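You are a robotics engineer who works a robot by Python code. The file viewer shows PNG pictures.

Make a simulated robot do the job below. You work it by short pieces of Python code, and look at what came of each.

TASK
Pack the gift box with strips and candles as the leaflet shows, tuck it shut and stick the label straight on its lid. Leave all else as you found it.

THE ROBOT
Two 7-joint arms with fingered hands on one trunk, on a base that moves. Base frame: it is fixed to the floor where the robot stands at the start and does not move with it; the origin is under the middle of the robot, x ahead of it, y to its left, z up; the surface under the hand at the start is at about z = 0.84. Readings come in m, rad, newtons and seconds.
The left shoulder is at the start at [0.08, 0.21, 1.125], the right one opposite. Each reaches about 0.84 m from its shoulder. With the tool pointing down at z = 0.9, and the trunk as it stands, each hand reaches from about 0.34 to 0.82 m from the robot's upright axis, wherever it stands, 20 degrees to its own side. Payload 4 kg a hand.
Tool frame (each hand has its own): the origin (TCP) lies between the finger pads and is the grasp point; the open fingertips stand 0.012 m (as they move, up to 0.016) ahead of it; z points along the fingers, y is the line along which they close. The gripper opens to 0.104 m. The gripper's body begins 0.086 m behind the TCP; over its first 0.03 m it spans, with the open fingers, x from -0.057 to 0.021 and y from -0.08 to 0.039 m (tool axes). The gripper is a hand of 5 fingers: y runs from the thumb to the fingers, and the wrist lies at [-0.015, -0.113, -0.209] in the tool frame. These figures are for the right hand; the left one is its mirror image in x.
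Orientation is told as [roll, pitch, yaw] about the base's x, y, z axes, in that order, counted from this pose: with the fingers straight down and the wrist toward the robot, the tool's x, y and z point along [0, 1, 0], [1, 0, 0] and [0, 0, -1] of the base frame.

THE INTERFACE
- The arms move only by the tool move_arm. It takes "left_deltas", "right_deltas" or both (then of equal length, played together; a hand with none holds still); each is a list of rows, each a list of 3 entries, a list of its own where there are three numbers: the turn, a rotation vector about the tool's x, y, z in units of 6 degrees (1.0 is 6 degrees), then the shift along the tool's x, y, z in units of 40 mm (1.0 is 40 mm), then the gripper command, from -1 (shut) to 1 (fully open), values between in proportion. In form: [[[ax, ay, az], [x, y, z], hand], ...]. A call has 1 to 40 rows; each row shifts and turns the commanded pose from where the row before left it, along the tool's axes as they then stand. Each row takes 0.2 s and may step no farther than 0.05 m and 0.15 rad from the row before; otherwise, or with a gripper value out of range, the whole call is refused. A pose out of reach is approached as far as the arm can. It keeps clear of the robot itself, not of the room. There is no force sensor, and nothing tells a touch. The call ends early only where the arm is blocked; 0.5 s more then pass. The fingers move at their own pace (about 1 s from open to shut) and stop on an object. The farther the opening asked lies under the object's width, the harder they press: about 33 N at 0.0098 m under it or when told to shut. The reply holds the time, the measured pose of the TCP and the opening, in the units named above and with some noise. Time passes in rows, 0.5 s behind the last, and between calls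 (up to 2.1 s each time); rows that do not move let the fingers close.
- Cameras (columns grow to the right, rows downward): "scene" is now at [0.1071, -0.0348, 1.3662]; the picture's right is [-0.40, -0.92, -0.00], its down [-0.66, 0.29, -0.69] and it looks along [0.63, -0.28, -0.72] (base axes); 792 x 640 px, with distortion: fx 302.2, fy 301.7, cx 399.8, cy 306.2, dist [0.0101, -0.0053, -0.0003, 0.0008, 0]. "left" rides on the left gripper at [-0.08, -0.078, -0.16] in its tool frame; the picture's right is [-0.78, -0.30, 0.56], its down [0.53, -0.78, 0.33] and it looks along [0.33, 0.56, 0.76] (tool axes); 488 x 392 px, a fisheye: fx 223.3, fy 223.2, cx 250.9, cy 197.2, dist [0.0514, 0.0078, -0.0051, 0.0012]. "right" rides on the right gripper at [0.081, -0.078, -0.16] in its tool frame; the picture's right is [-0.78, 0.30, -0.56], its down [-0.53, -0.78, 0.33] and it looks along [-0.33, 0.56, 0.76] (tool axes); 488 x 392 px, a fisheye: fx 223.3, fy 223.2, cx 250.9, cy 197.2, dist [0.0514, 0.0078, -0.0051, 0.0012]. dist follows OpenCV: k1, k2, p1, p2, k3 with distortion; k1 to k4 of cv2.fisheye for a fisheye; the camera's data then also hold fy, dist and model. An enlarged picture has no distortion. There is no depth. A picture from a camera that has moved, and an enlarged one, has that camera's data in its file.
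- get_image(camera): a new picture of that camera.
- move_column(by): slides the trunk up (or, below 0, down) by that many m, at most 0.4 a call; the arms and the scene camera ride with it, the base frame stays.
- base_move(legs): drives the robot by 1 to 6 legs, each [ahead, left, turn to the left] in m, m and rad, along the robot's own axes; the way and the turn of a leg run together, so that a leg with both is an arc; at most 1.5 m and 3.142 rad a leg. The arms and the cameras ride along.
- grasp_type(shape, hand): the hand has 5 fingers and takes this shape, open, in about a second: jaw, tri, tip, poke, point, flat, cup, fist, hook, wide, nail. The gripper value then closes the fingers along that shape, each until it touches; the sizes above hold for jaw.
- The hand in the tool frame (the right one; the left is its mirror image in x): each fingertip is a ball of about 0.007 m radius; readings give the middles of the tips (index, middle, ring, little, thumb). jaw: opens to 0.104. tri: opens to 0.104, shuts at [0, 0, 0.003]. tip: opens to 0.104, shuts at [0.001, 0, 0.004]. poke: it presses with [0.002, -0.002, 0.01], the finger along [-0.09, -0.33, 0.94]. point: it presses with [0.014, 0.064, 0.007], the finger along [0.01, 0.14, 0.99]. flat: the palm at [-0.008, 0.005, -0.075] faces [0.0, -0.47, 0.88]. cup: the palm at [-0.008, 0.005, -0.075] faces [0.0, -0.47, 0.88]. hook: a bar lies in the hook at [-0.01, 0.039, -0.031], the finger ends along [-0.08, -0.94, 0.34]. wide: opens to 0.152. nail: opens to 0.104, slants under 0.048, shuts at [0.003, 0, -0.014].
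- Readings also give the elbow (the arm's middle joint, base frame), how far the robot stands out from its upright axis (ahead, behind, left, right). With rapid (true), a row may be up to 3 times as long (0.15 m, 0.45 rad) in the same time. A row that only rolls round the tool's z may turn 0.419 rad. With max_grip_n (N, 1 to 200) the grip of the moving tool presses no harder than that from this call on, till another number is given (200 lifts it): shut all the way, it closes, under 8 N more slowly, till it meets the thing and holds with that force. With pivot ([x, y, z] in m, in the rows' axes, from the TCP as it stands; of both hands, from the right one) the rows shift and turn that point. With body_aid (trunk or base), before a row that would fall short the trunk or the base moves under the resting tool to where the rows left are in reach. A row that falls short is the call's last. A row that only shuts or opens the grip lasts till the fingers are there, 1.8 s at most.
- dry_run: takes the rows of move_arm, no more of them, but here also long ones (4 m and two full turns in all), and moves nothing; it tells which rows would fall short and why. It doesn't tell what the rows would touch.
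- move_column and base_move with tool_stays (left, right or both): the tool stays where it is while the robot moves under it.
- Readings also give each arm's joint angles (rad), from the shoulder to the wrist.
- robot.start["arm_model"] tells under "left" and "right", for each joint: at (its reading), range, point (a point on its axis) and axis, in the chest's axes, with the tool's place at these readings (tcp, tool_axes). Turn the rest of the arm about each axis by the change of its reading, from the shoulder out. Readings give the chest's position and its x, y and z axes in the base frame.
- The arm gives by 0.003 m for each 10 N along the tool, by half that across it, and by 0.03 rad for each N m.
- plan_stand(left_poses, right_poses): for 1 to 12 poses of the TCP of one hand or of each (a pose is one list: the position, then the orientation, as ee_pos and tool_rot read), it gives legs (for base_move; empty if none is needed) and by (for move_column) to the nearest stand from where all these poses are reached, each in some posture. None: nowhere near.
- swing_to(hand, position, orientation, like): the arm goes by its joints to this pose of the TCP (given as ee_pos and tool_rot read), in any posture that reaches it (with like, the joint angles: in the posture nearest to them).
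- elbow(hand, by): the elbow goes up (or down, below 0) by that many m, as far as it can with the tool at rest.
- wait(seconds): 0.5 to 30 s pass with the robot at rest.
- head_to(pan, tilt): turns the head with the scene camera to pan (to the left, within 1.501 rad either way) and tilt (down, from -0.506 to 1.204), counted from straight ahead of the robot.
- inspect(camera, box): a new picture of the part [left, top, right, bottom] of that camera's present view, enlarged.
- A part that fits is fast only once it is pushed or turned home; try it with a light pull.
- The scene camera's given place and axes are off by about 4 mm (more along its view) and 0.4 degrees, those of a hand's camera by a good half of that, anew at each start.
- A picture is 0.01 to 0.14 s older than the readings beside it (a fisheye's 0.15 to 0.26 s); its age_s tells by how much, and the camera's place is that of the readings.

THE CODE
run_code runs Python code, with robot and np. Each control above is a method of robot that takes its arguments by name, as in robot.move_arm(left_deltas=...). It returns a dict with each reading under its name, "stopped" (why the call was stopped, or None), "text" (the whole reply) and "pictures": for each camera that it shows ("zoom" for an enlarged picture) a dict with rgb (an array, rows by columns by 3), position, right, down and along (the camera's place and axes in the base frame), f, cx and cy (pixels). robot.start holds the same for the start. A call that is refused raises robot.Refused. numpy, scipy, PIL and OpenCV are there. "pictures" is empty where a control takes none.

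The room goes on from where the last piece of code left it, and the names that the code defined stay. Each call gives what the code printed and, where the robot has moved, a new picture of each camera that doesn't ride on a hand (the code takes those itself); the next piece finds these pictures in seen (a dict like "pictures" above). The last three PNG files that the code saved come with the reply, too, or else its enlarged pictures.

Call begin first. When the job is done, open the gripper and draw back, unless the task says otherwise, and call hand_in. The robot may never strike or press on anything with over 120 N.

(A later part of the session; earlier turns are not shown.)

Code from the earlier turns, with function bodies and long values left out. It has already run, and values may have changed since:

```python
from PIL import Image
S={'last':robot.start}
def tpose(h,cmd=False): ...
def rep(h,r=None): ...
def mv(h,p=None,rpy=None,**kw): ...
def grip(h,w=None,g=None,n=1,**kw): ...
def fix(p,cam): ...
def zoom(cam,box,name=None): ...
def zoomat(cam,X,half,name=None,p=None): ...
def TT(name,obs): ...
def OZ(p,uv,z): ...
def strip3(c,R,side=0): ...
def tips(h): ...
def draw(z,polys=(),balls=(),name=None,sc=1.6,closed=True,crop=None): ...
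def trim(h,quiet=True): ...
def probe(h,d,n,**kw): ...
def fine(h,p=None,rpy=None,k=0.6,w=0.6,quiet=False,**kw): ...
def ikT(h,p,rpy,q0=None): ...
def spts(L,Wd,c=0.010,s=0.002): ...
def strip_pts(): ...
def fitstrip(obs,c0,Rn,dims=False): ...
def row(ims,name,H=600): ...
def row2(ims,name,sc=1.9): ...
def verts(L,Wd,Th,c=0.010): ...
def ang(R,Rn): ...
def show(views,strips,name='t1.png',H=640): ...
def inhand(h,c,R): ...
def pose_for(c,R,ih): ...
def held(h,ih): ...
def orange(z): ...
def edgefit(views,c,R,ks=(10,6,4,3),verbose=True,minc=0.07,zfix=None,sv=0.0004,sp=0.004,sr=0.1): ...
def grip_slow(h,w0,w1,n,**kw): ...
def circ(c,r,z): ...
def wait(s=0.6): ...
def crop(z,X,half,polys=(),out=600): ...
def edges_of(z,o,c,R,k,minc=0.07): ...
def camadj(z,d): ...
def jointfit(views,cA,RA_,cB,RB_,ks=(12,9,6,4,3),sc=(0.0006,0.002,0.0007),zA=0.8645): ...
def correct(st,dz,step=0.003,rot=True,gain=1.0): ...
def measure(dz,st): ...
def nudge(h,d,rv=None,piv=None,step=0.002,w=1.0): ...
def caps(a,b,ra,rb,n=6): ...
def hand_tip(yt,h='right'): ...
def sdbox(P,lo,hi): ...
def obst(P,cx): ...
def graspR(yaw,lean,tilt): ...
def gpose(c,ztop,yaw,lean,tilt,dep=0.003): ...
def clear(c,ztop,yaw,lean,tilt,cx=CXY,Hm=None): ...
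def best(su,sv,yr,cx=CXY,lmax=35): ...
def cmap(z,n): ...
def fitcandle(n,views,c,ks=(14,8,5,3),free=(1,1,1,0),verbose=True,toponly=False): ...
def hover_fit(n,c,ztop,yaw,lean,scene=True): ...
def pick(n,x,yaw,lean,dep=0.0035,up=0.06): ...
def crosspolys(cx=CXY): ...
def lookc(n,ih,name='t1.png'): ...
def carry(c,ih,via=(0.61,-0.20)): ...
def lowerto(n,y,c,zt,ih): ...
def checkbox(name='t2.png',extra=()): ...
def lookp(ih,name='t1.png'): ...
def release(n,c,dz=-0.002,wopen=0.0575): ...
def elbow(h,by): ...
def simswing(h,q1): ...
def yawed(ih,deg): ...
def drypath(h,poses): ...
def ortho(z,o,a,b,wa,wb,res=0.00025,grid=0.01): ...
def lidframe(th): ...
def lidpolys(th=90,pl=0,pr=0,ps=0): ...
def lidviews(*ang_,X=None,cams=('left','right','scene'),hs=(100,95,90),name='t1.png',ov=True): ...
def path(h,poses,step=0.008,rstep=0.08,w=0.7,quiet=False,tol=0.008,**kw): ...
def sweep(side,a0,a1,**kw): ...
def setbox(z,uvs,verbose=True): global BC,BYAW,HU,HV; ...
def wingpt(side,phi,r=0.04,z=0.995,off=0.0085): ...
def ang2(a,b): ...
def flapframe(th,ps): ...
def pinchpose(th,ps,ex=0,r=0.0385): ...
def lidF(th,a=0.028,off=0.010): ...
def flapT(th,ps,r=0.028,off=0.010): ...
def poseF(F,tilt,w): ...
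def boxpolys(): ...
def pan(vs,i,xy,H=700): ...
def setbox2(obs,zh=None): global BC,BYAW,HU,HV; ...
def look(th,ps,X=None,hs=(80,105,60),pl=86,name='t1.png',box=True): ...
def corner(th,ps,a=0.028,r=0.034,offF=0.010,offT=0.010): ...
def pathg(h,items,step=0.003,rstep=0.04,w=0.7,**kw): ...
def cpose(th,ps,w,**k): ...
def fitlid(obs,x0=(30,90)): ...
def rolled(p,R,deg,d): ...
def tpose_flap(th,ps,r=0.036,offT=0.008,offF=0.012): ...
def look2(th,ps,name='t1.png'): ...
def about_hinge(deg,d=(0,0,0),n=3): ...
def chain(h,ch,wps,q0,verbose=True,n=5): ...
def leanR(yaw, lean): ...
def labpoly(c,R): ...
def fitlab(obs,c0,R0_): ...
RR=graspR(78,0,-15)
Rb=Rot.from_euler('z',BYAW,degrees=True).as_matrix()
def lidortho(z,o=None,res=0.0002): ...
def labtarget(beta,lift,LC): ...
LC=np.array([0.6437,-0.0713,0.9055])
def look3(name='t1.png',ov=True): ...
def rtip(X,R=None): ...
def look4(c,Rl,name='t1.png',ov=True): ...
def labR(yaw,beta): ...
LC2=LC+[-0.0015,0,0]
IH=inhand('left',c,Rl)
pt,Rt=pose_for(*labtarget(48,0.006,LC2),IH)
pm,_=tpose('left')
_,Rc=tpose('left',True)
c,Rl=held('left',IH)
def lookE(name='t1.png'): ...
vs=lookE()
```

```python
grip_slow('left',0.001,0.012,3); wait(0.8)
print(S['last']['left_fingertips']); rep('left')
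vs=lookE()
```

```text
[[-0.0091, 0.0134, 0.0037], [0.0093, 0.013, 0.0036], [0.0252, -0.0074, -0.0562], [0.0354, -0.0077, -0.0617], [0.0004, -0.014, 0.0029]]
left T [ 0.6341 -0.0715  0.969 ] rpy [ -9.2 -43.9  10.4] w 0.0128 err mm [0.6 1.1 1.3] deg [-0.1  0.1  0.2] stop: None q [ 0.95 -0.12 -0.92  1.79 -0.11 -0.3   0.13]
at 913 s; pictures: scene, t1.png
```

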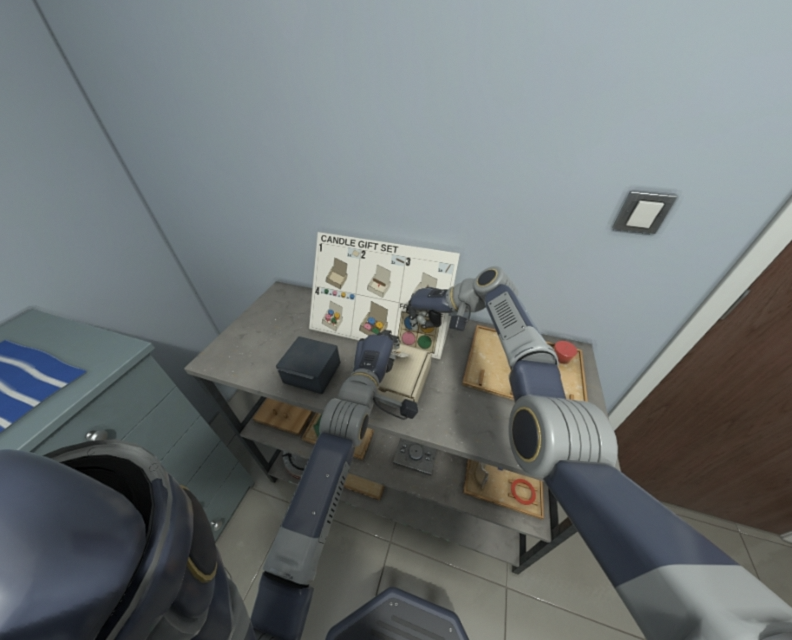

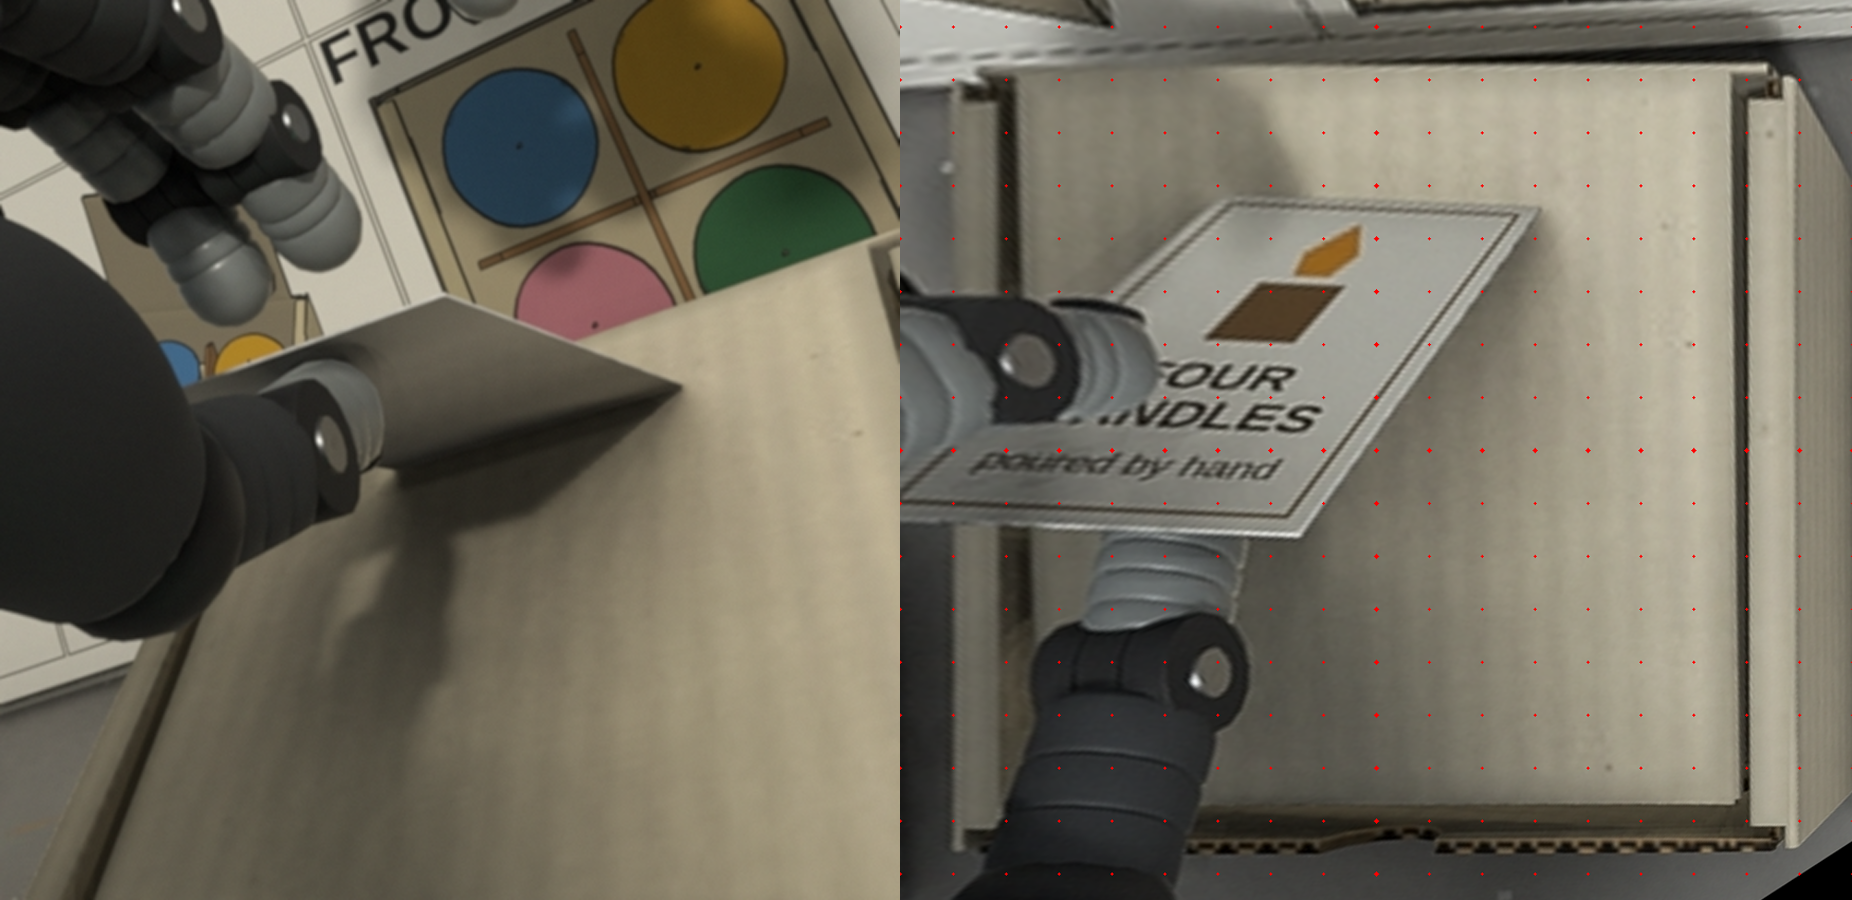

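```python
pm0=tpose('left')[0]
nudge('left',[0,-0.002,0],step=0.0005,w=0.9)
print(tpose('left')[0]-pm0)
vs=lookE()
```

```text
left T [ 0.6318 -0.074   0.9675] rpy [ -9.2 -43.9  10.4] w 0.0128 err mm [-1.7  0.6 -0.2] deg [-0.1  0.1  0.2] stop: None q [ 0.95 -0.12 -0.93  1.79 -0.12 -0.3   0.14]
[-0.0023 -0.0025 -0.0015]
at 915 s; pictures: scene, t1.png
```

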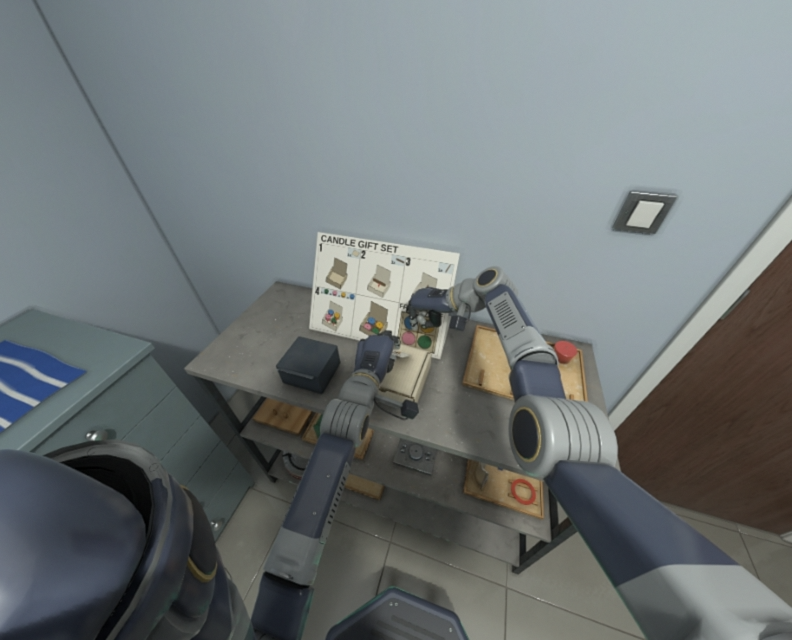

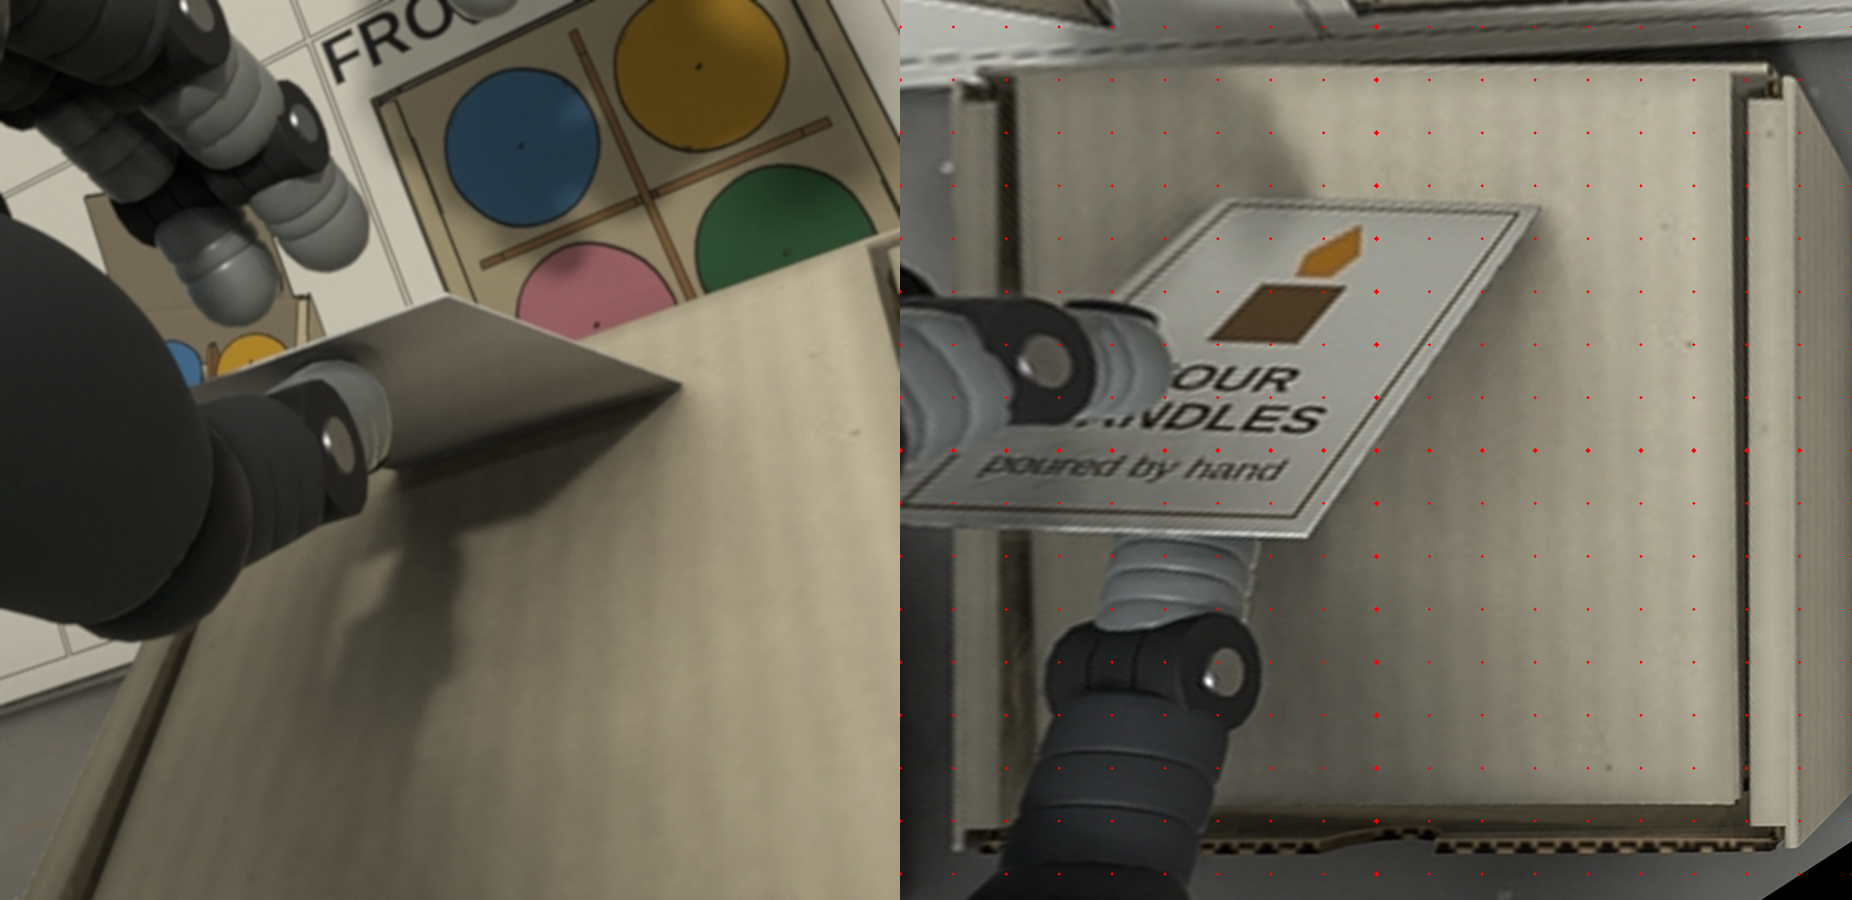

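```python
nudge('left',[0,-0.003,0],step=0.0006,w=0.9)
vs=lookE()
zr=zoomat('right',[0.695,-0.075,0.907],65)
o=np.array([BC[0],BC[1],0.9072])+Rb[:,0]*0.05
Image.fromarray(ortho(zr,o,-Rb[:,1],Rb[:,0],0.085,0.03,res=0.0001)).save('t2.png')
```

```text
left T [ 0.6326 -0.0758  0.9675] rpy [ -9.2 -43.9  10.4] w 0.0128 err mm [-0.9  1.7 -0.2] deg [-0.1  0.1  0.2] stop: None q [ 0.96 -0.13 -0.94  1.79 -0.15 -0.3   0.16]
at 917 s; pictures: scene, t1.png, t2.png
```

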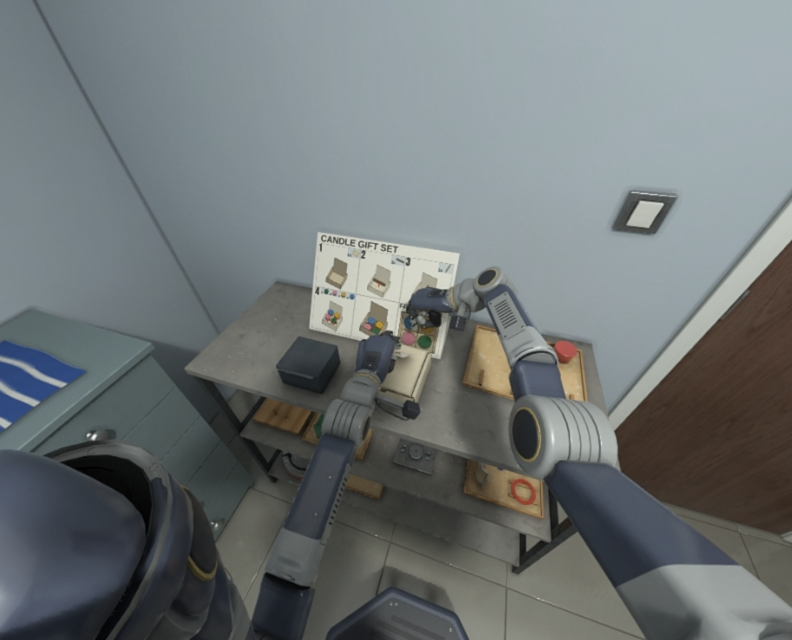

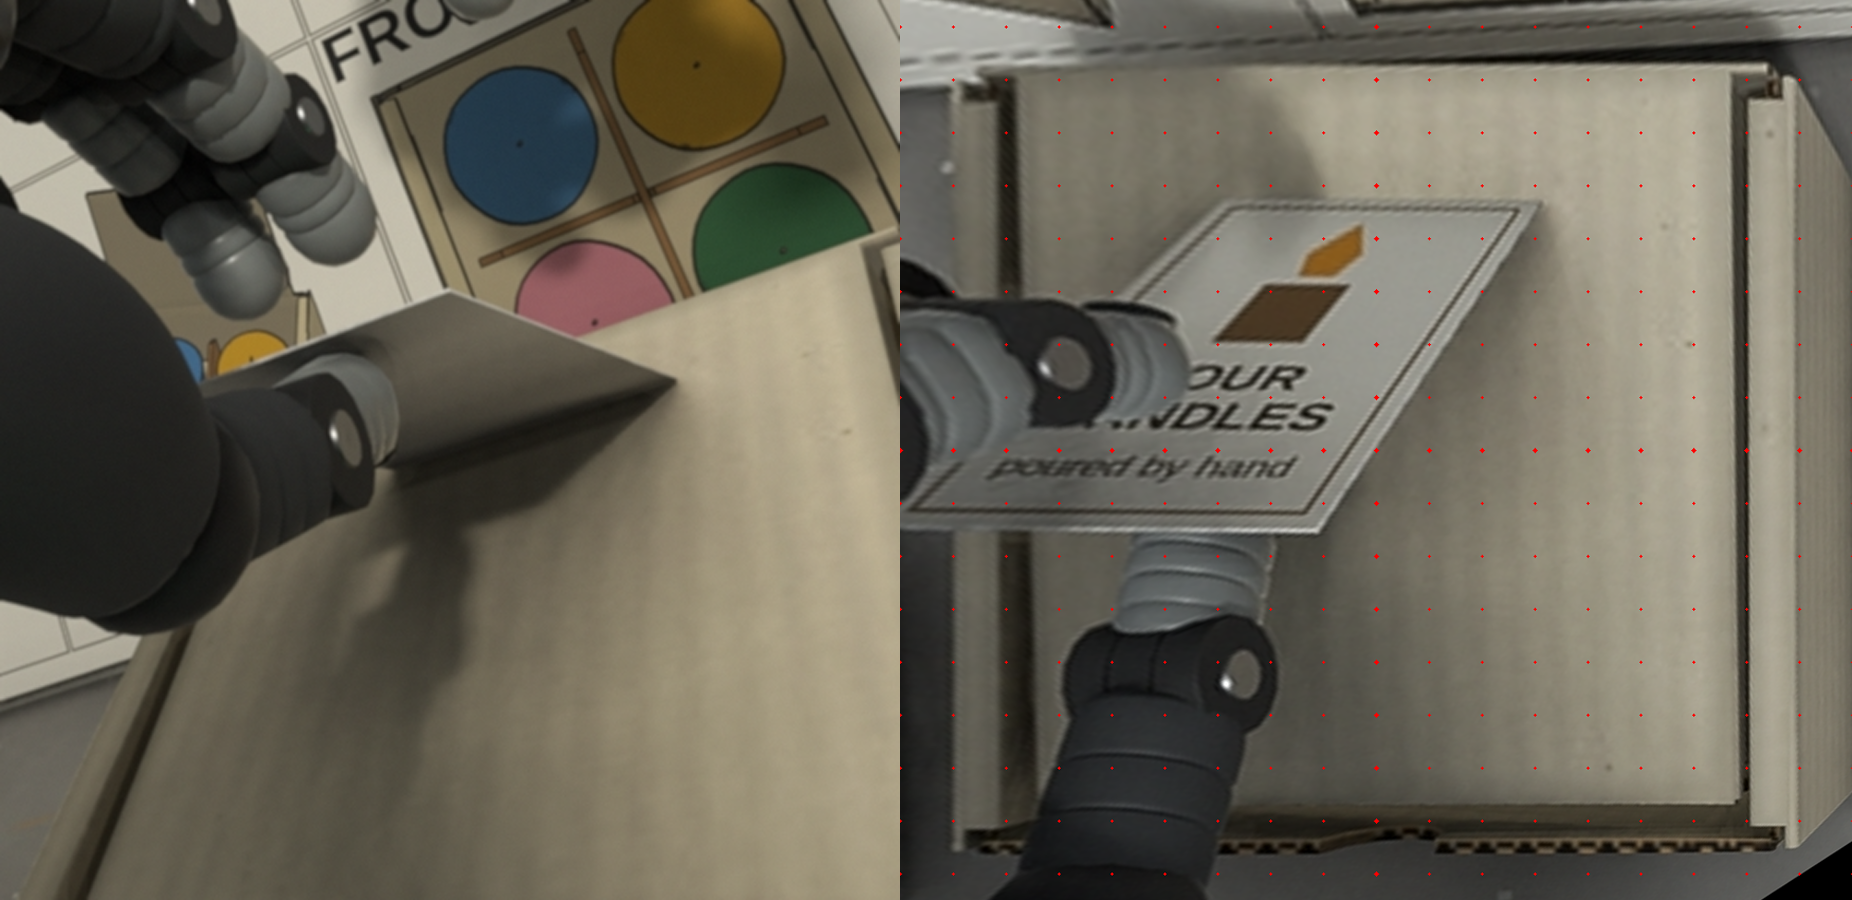

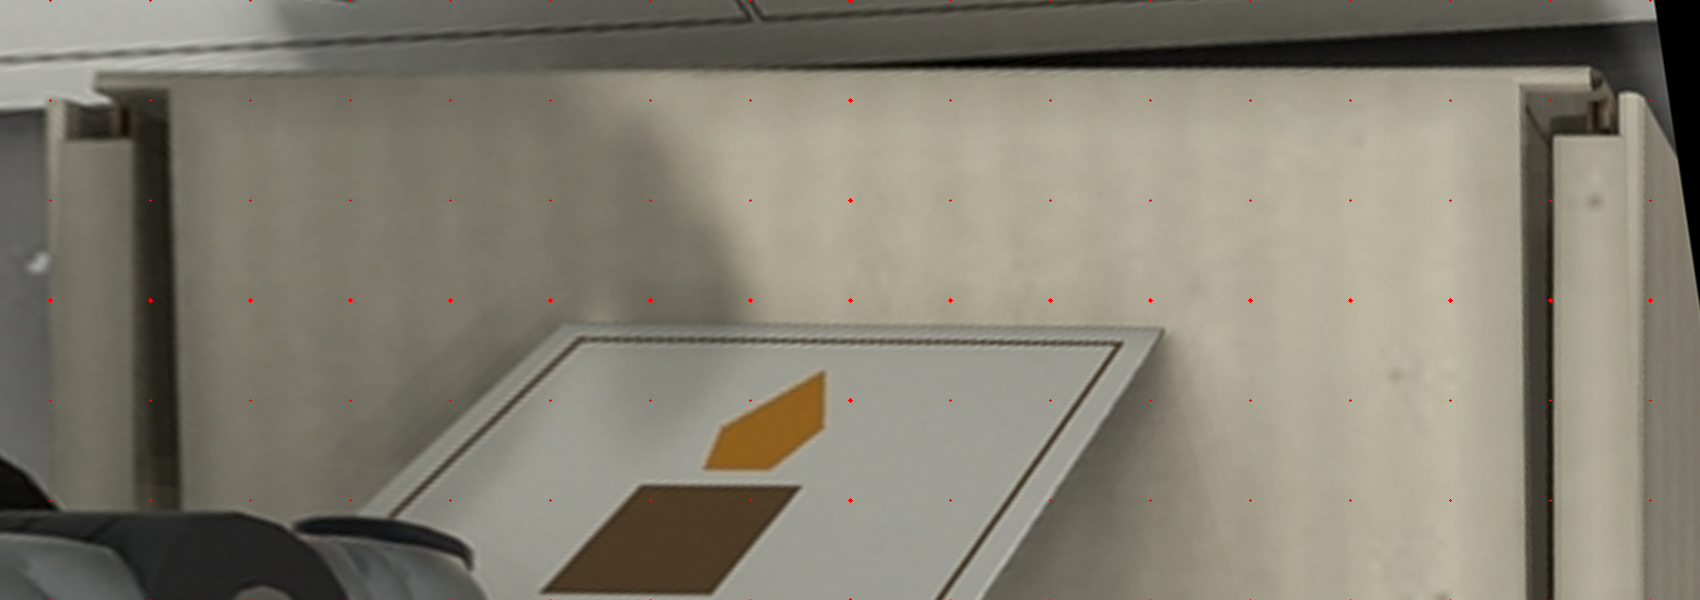

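```python
dS=-Rb[:,0]*np.cos(np.radians(41))+np.array([0,0,np.sin(np.radians(41))])
nudge('left',dS*0.007+[0,-0.0005,0],step=0.001,w=0.9)
vs=lookE()
zr=zoomat('right',[0.695,-0.075,0.907],65)
Image.fromarray(ortho(zr,o,-Rb[:,1],Rb[:,0],0.085,0.03,res=0.0001)).save('t2.png')
```

```text
left T [ 0.6268 -0.0774  0.9717] rpy [ -9.2 -43.9  10.4] w 0.0128 err mm [-1.4  0.4 -0.6] deg [-0.1  0.1  0.2] stop: None q [ 0.94 -0.15 -0.92  1.82 -0.13 -0.31  0.12]
at 919 s; pictures: scene, t1.png, t2.png
```

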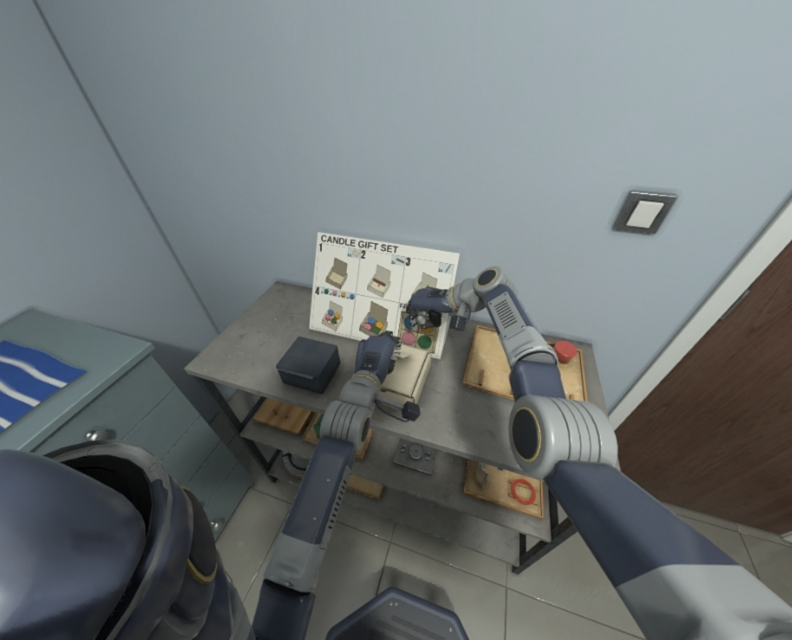

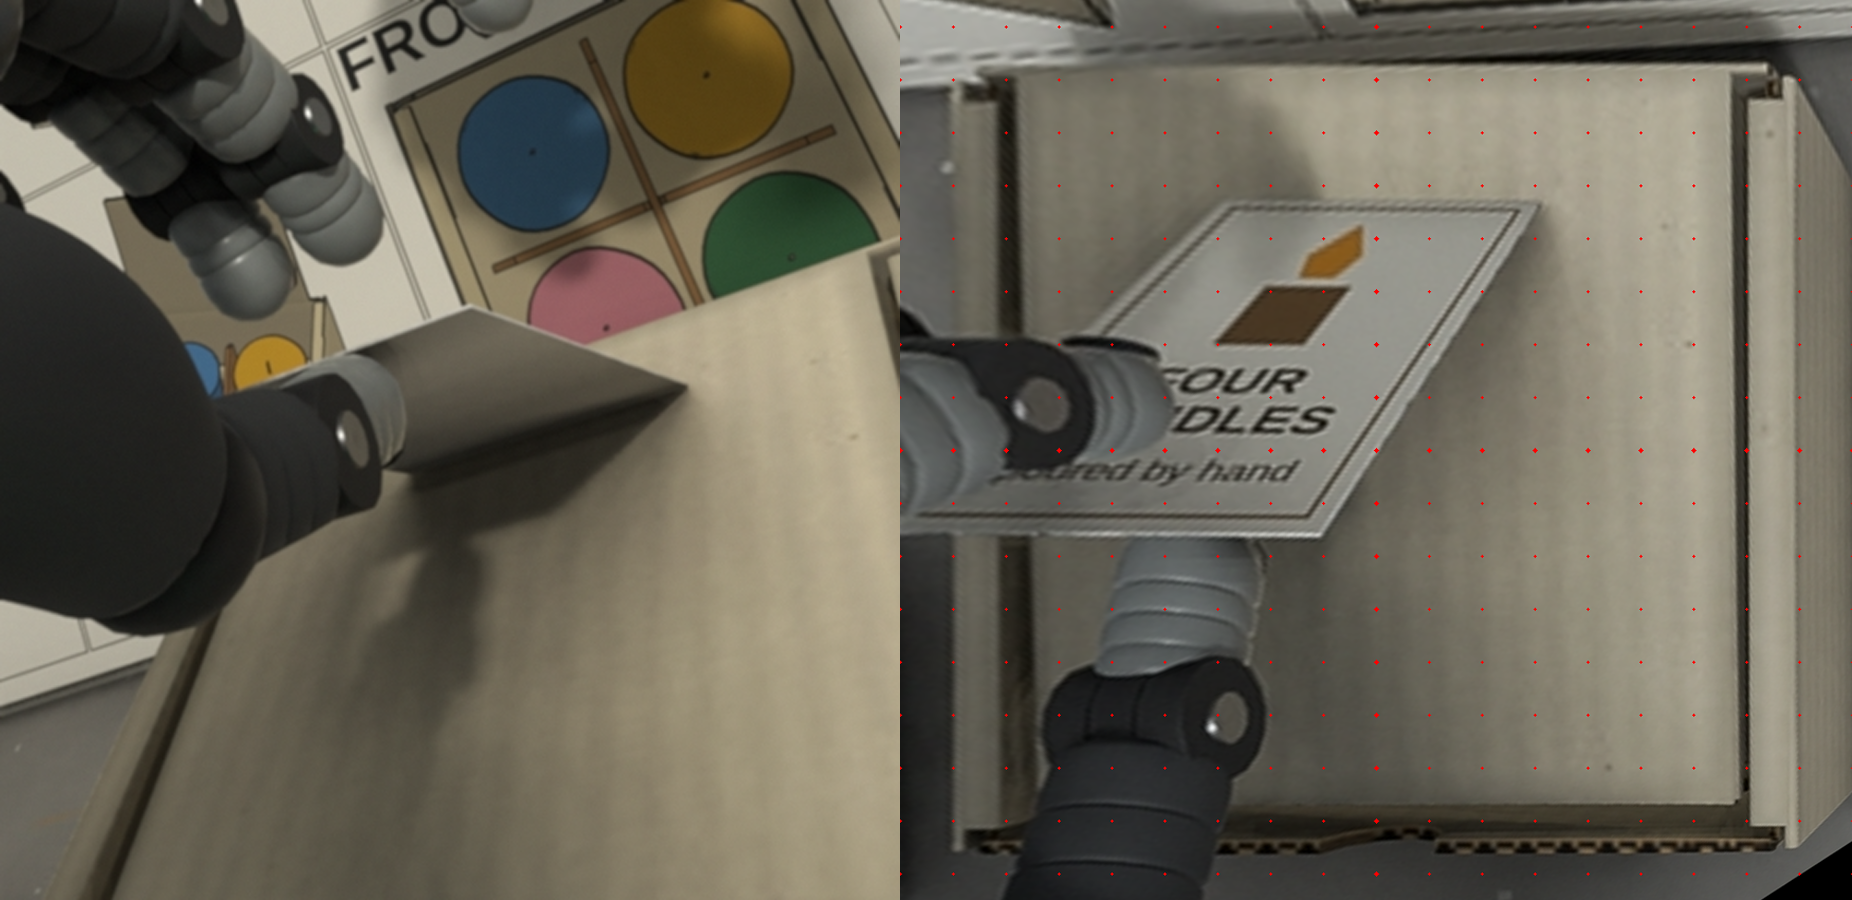

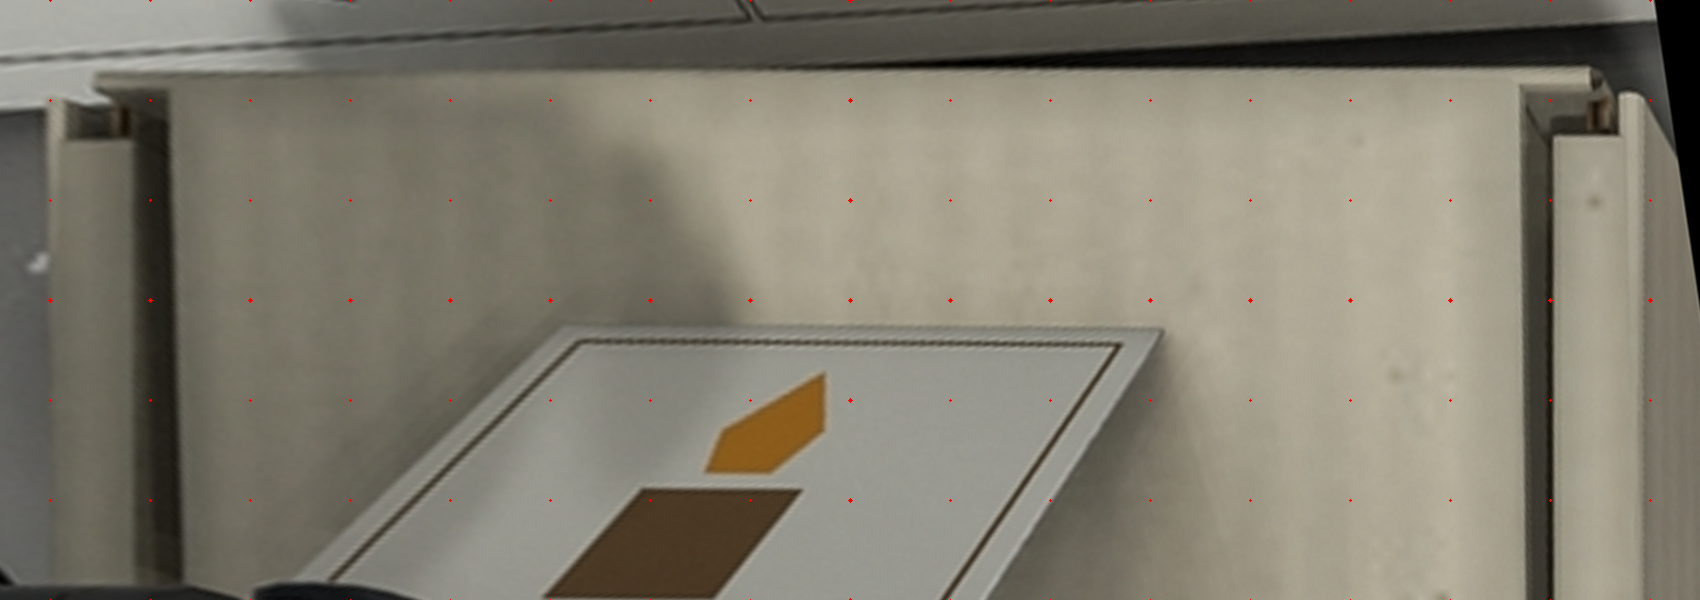

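```python
E=np.array([BC[0],BC[1],0.9072])+Rb[:,0]*0.0474
th=tips('left')[4]; dd=th-E; r0=np.hypot(dd@Rb[:,0],dd[2]); ph0=np.degrees(np.arctan2(dd[2],-dd@Rb[:,0])); print(r0,ph0,dd@Rb[:,1])
p,R=tpose('left',True)
pol=lambda ph,r: -Rb[:,0]*r*np.cos(np.radians(ph))+np.array([0,0,r*np.sin(np.radians(ph))])
base0=p-pol(ph0,r0)
path('left',[(base0+pol(ph,r),R) for ph,r in ((ph0,0.089),(29,0.090),(22,0.091),(16,0.0915))],step=0.002,w=0.9)
th=tips('left')[4]; dd=th-E; print(np.hypot(dd@Rb[:,0],dd[2]),np.degrees(np.arctan2(dd[2],-dd@Rb[:,0])))
vs=lookE()
```

```text
0.08751398613760093 37.01469503174994 -0.008805505206331167
left T [ 0.6084 -0.0742  0.9428] rpy [ -9.1 -43.9  10.4] w 0.0128 err mm [-1.7  2.7 -2. ] deg [0.  0.1 0.3] stop: None q [ 0.74 -0.23 -0.67  1.79  0.05 -0.2  -0.08]
0.09148205969062063 15.069885338950623
at 924 s; pictures: scene, t1.png
```

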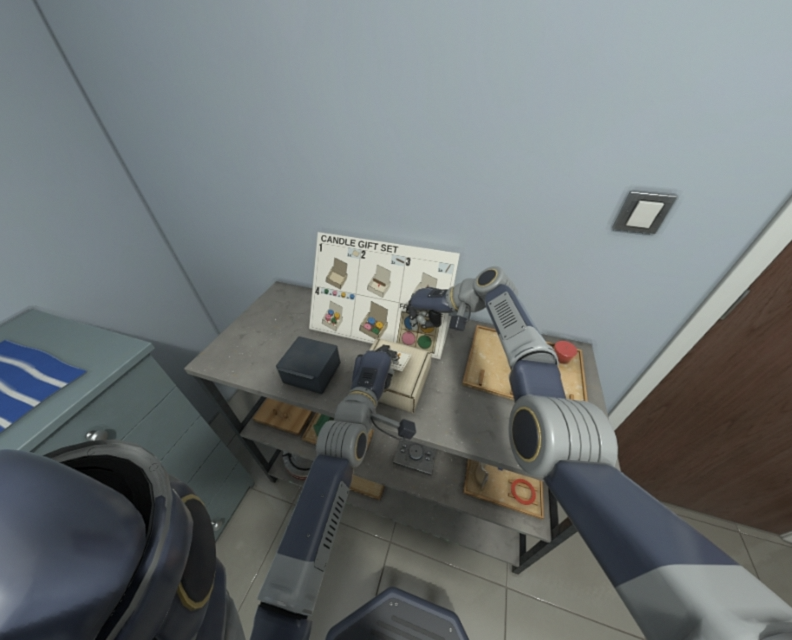

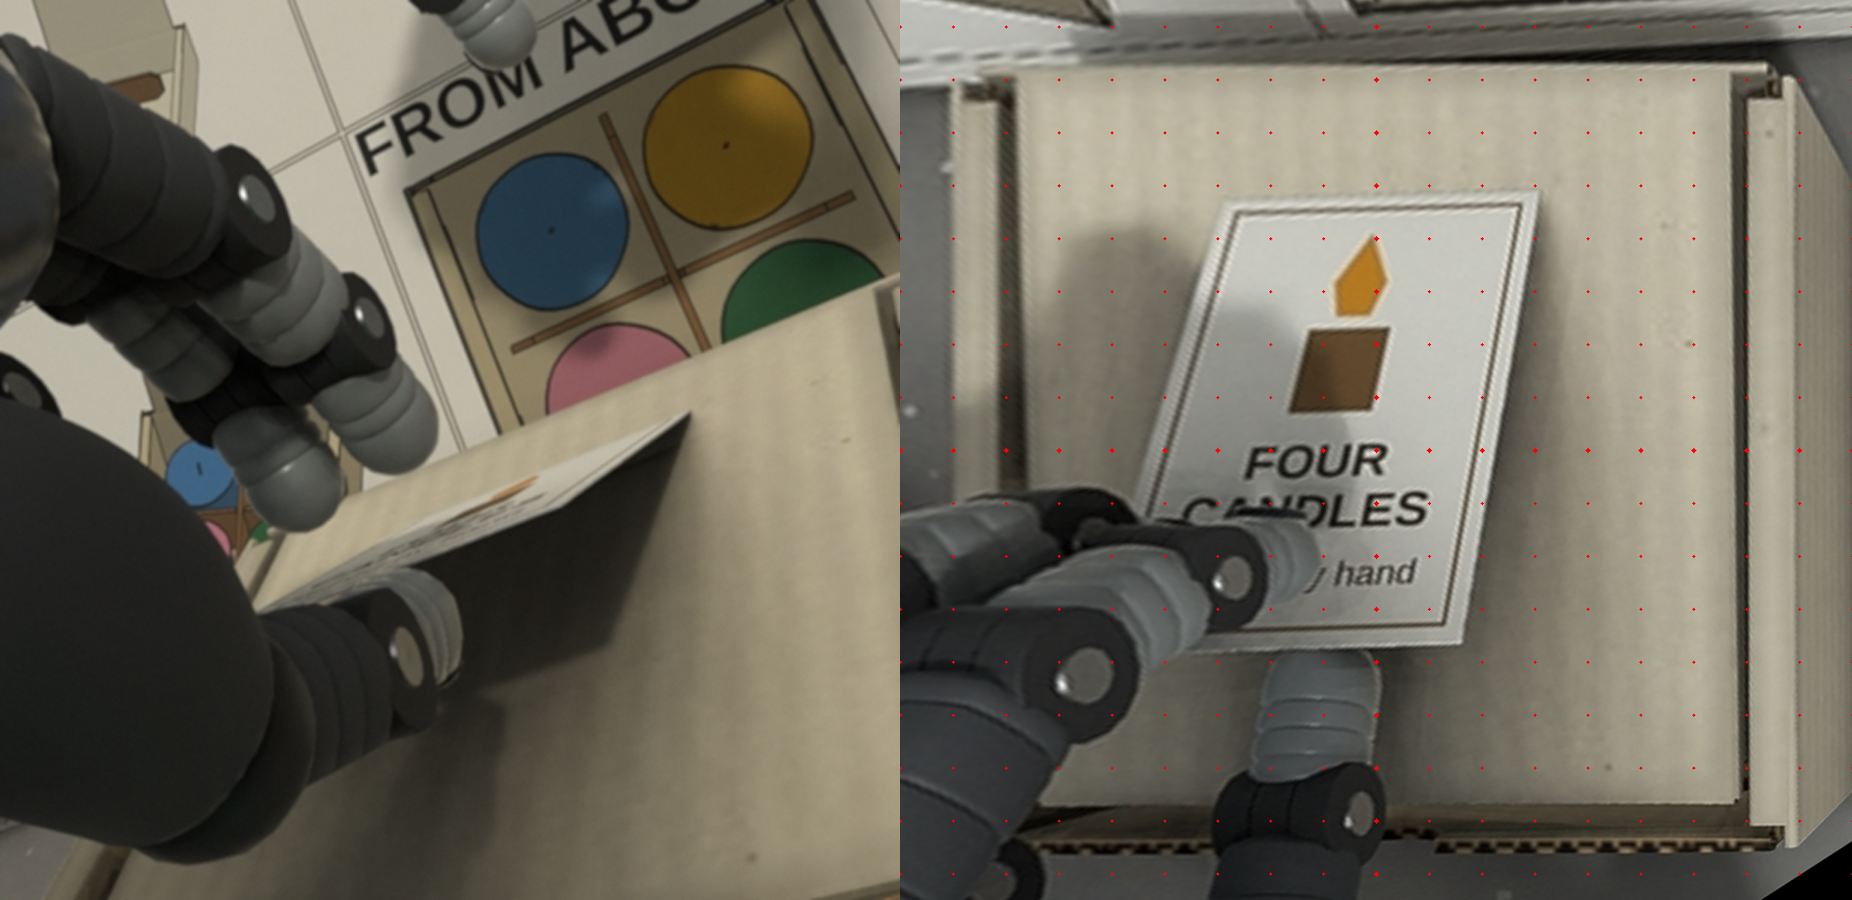

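```python
nudge('left',[0,0.0028,0],step=0.0006,w=0.9)
vs=lookE()
zr=zoomat('right',[0.695,-0.075,0.907],65)
Image.fromarray(ortho(zr,o,-Rb[:,1],Rb[:,0],0.085,0.03,res=0.0001)).save('t2.png')
```

```text
left T [ 0.6083 -0.0726  0.9449] rpy [ -9.1 -43.9  10.4] w 0.0128 err mm [-1.9  1.5  0.1] deg [0.  0.1 0.3] stop: None q [ 0.73 -0.22 -0.65  1.79  0.06 -0.2  -0.08]
at 927 s; pictures: scene, t1.png, t2.png
```

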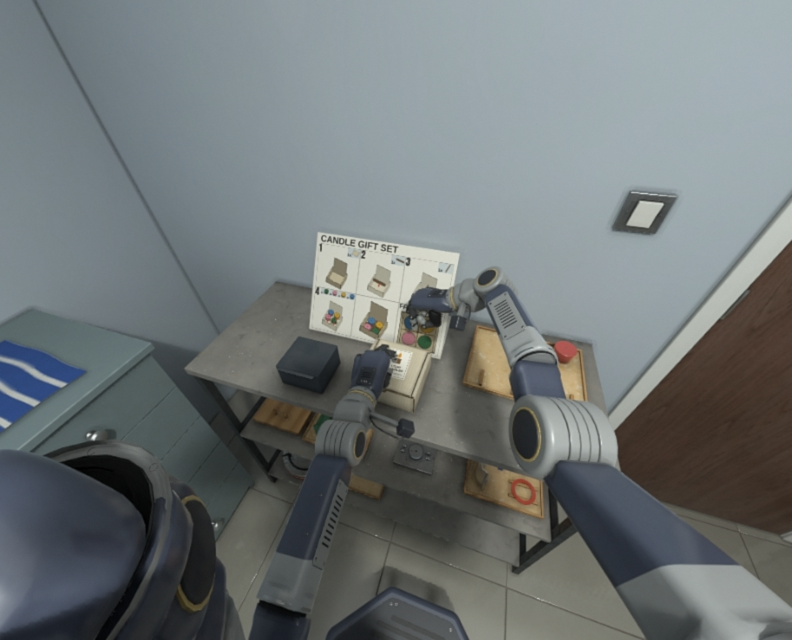

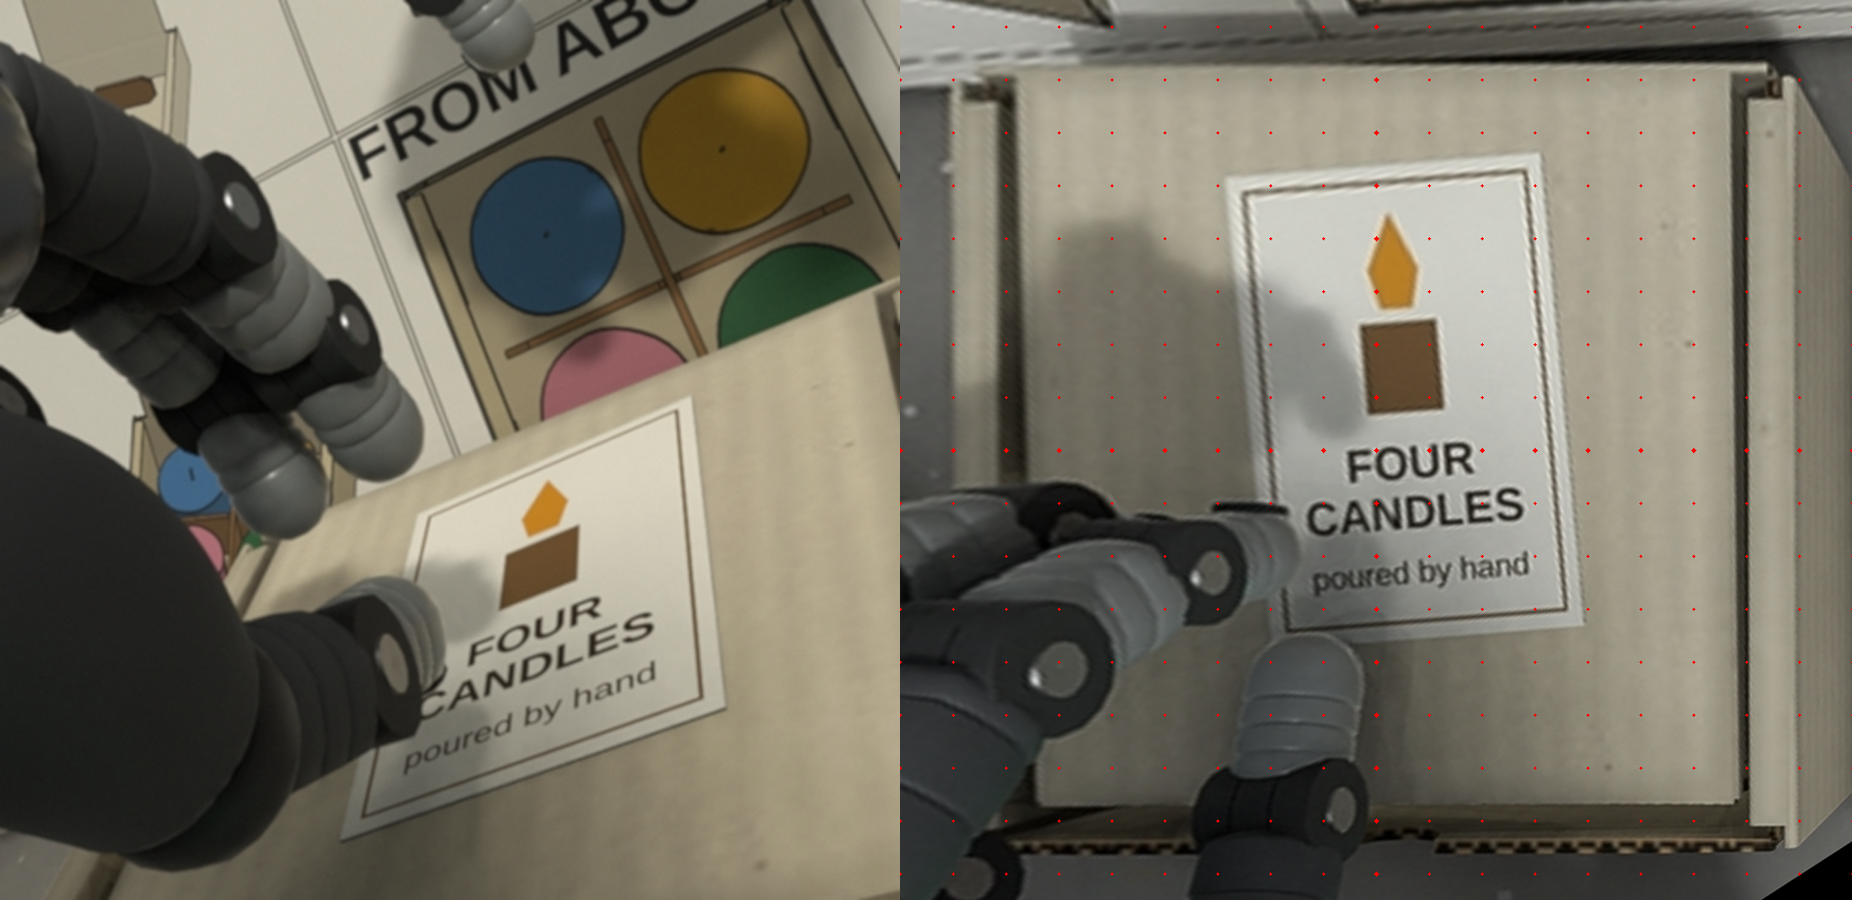

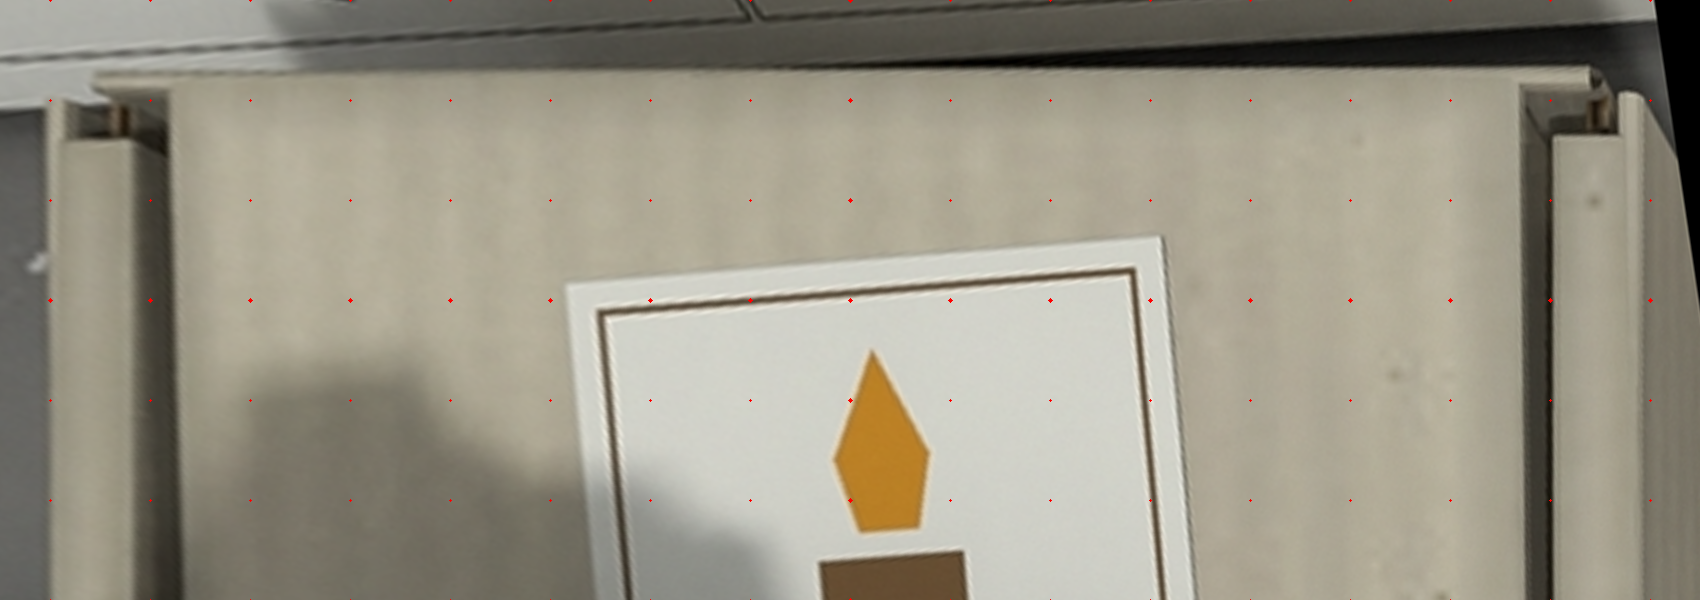

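```python
p,R=tpose('left',True)
fine('left',p+[-0.02,0,0.015],R,k=0,step=0.006,w=0,quiet=True)
mv('left',[0.555,-0.045,0.965],graspR(0,0,-65),step=0.012,rstep=0.06)
def BX(u,v,z): return np.array([BC[0],BC[1],0])+Rb@[u/1000,v/1000,0]+[0,0,z]
print(BX(-25,-47,0.915))
mv('right',rtip(BX(-15,-50,0.95)),RR,step=0.015); wait(0.4)
fine('right',rtip(BX(-25,-48,0.917)),RR,k=0.7,step=0.005,w=0.9)
print(tips('right')[0],(tips('right')[0]-BX(0,0,0))@Rb*1000)
def lookP(X=None,name='t1.png'):
    X=tips('right')[0]-[0,0,0.005] if X is None else X
    zl=zoomat('left',X,32); zs=zoomat('scene',[0.64,-0.07,0.905],50)
    row([zl,lidortho(zs,np.array([BC[0],BC[1],0.9066]))],name,900); return zl,zs
vs=lookP()
```

```text
left T [ 0.5568 -0.0431  0.9635] rpy [ -0.1 -65.2  -0.1] w 0.0128 err mm [ 1.8  1.9 -1.5] deg [-0.  -0.2 -0.1] stop: None q [-0.43 -0.41  0.33  1.72  0.32  0.46 -0.18]
[ 0.6145 -0.1169  0.915 ]
right T [ 0.6269 -0.1233  0.9517] rpy [ -0.2 -14.8  78. ] w 0.0001 err mm [ 1.1 -1.7 -1.5] deg [-0.2 -0.2 -0. ] stop: None q [-0.49  0.8   0.22  0.99  0.62 -1.31 -1.08]
right T [ 0.6144 -0.1183  0.9205] rpy [  0.1 -15.2  78. ] w 0.0001 err mm [-1.5  0.8  0.3] deg [ 0.2  0.  -0. ] stop: None q [-0.51  0.74  0.23  0.97  0.65 -1.24 -1.12]
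[ 0.6129 -0.1171  0.9173] [-26.5648 -47.2601 917.3168]
at 935 s; pictures: scene, t1.png
```

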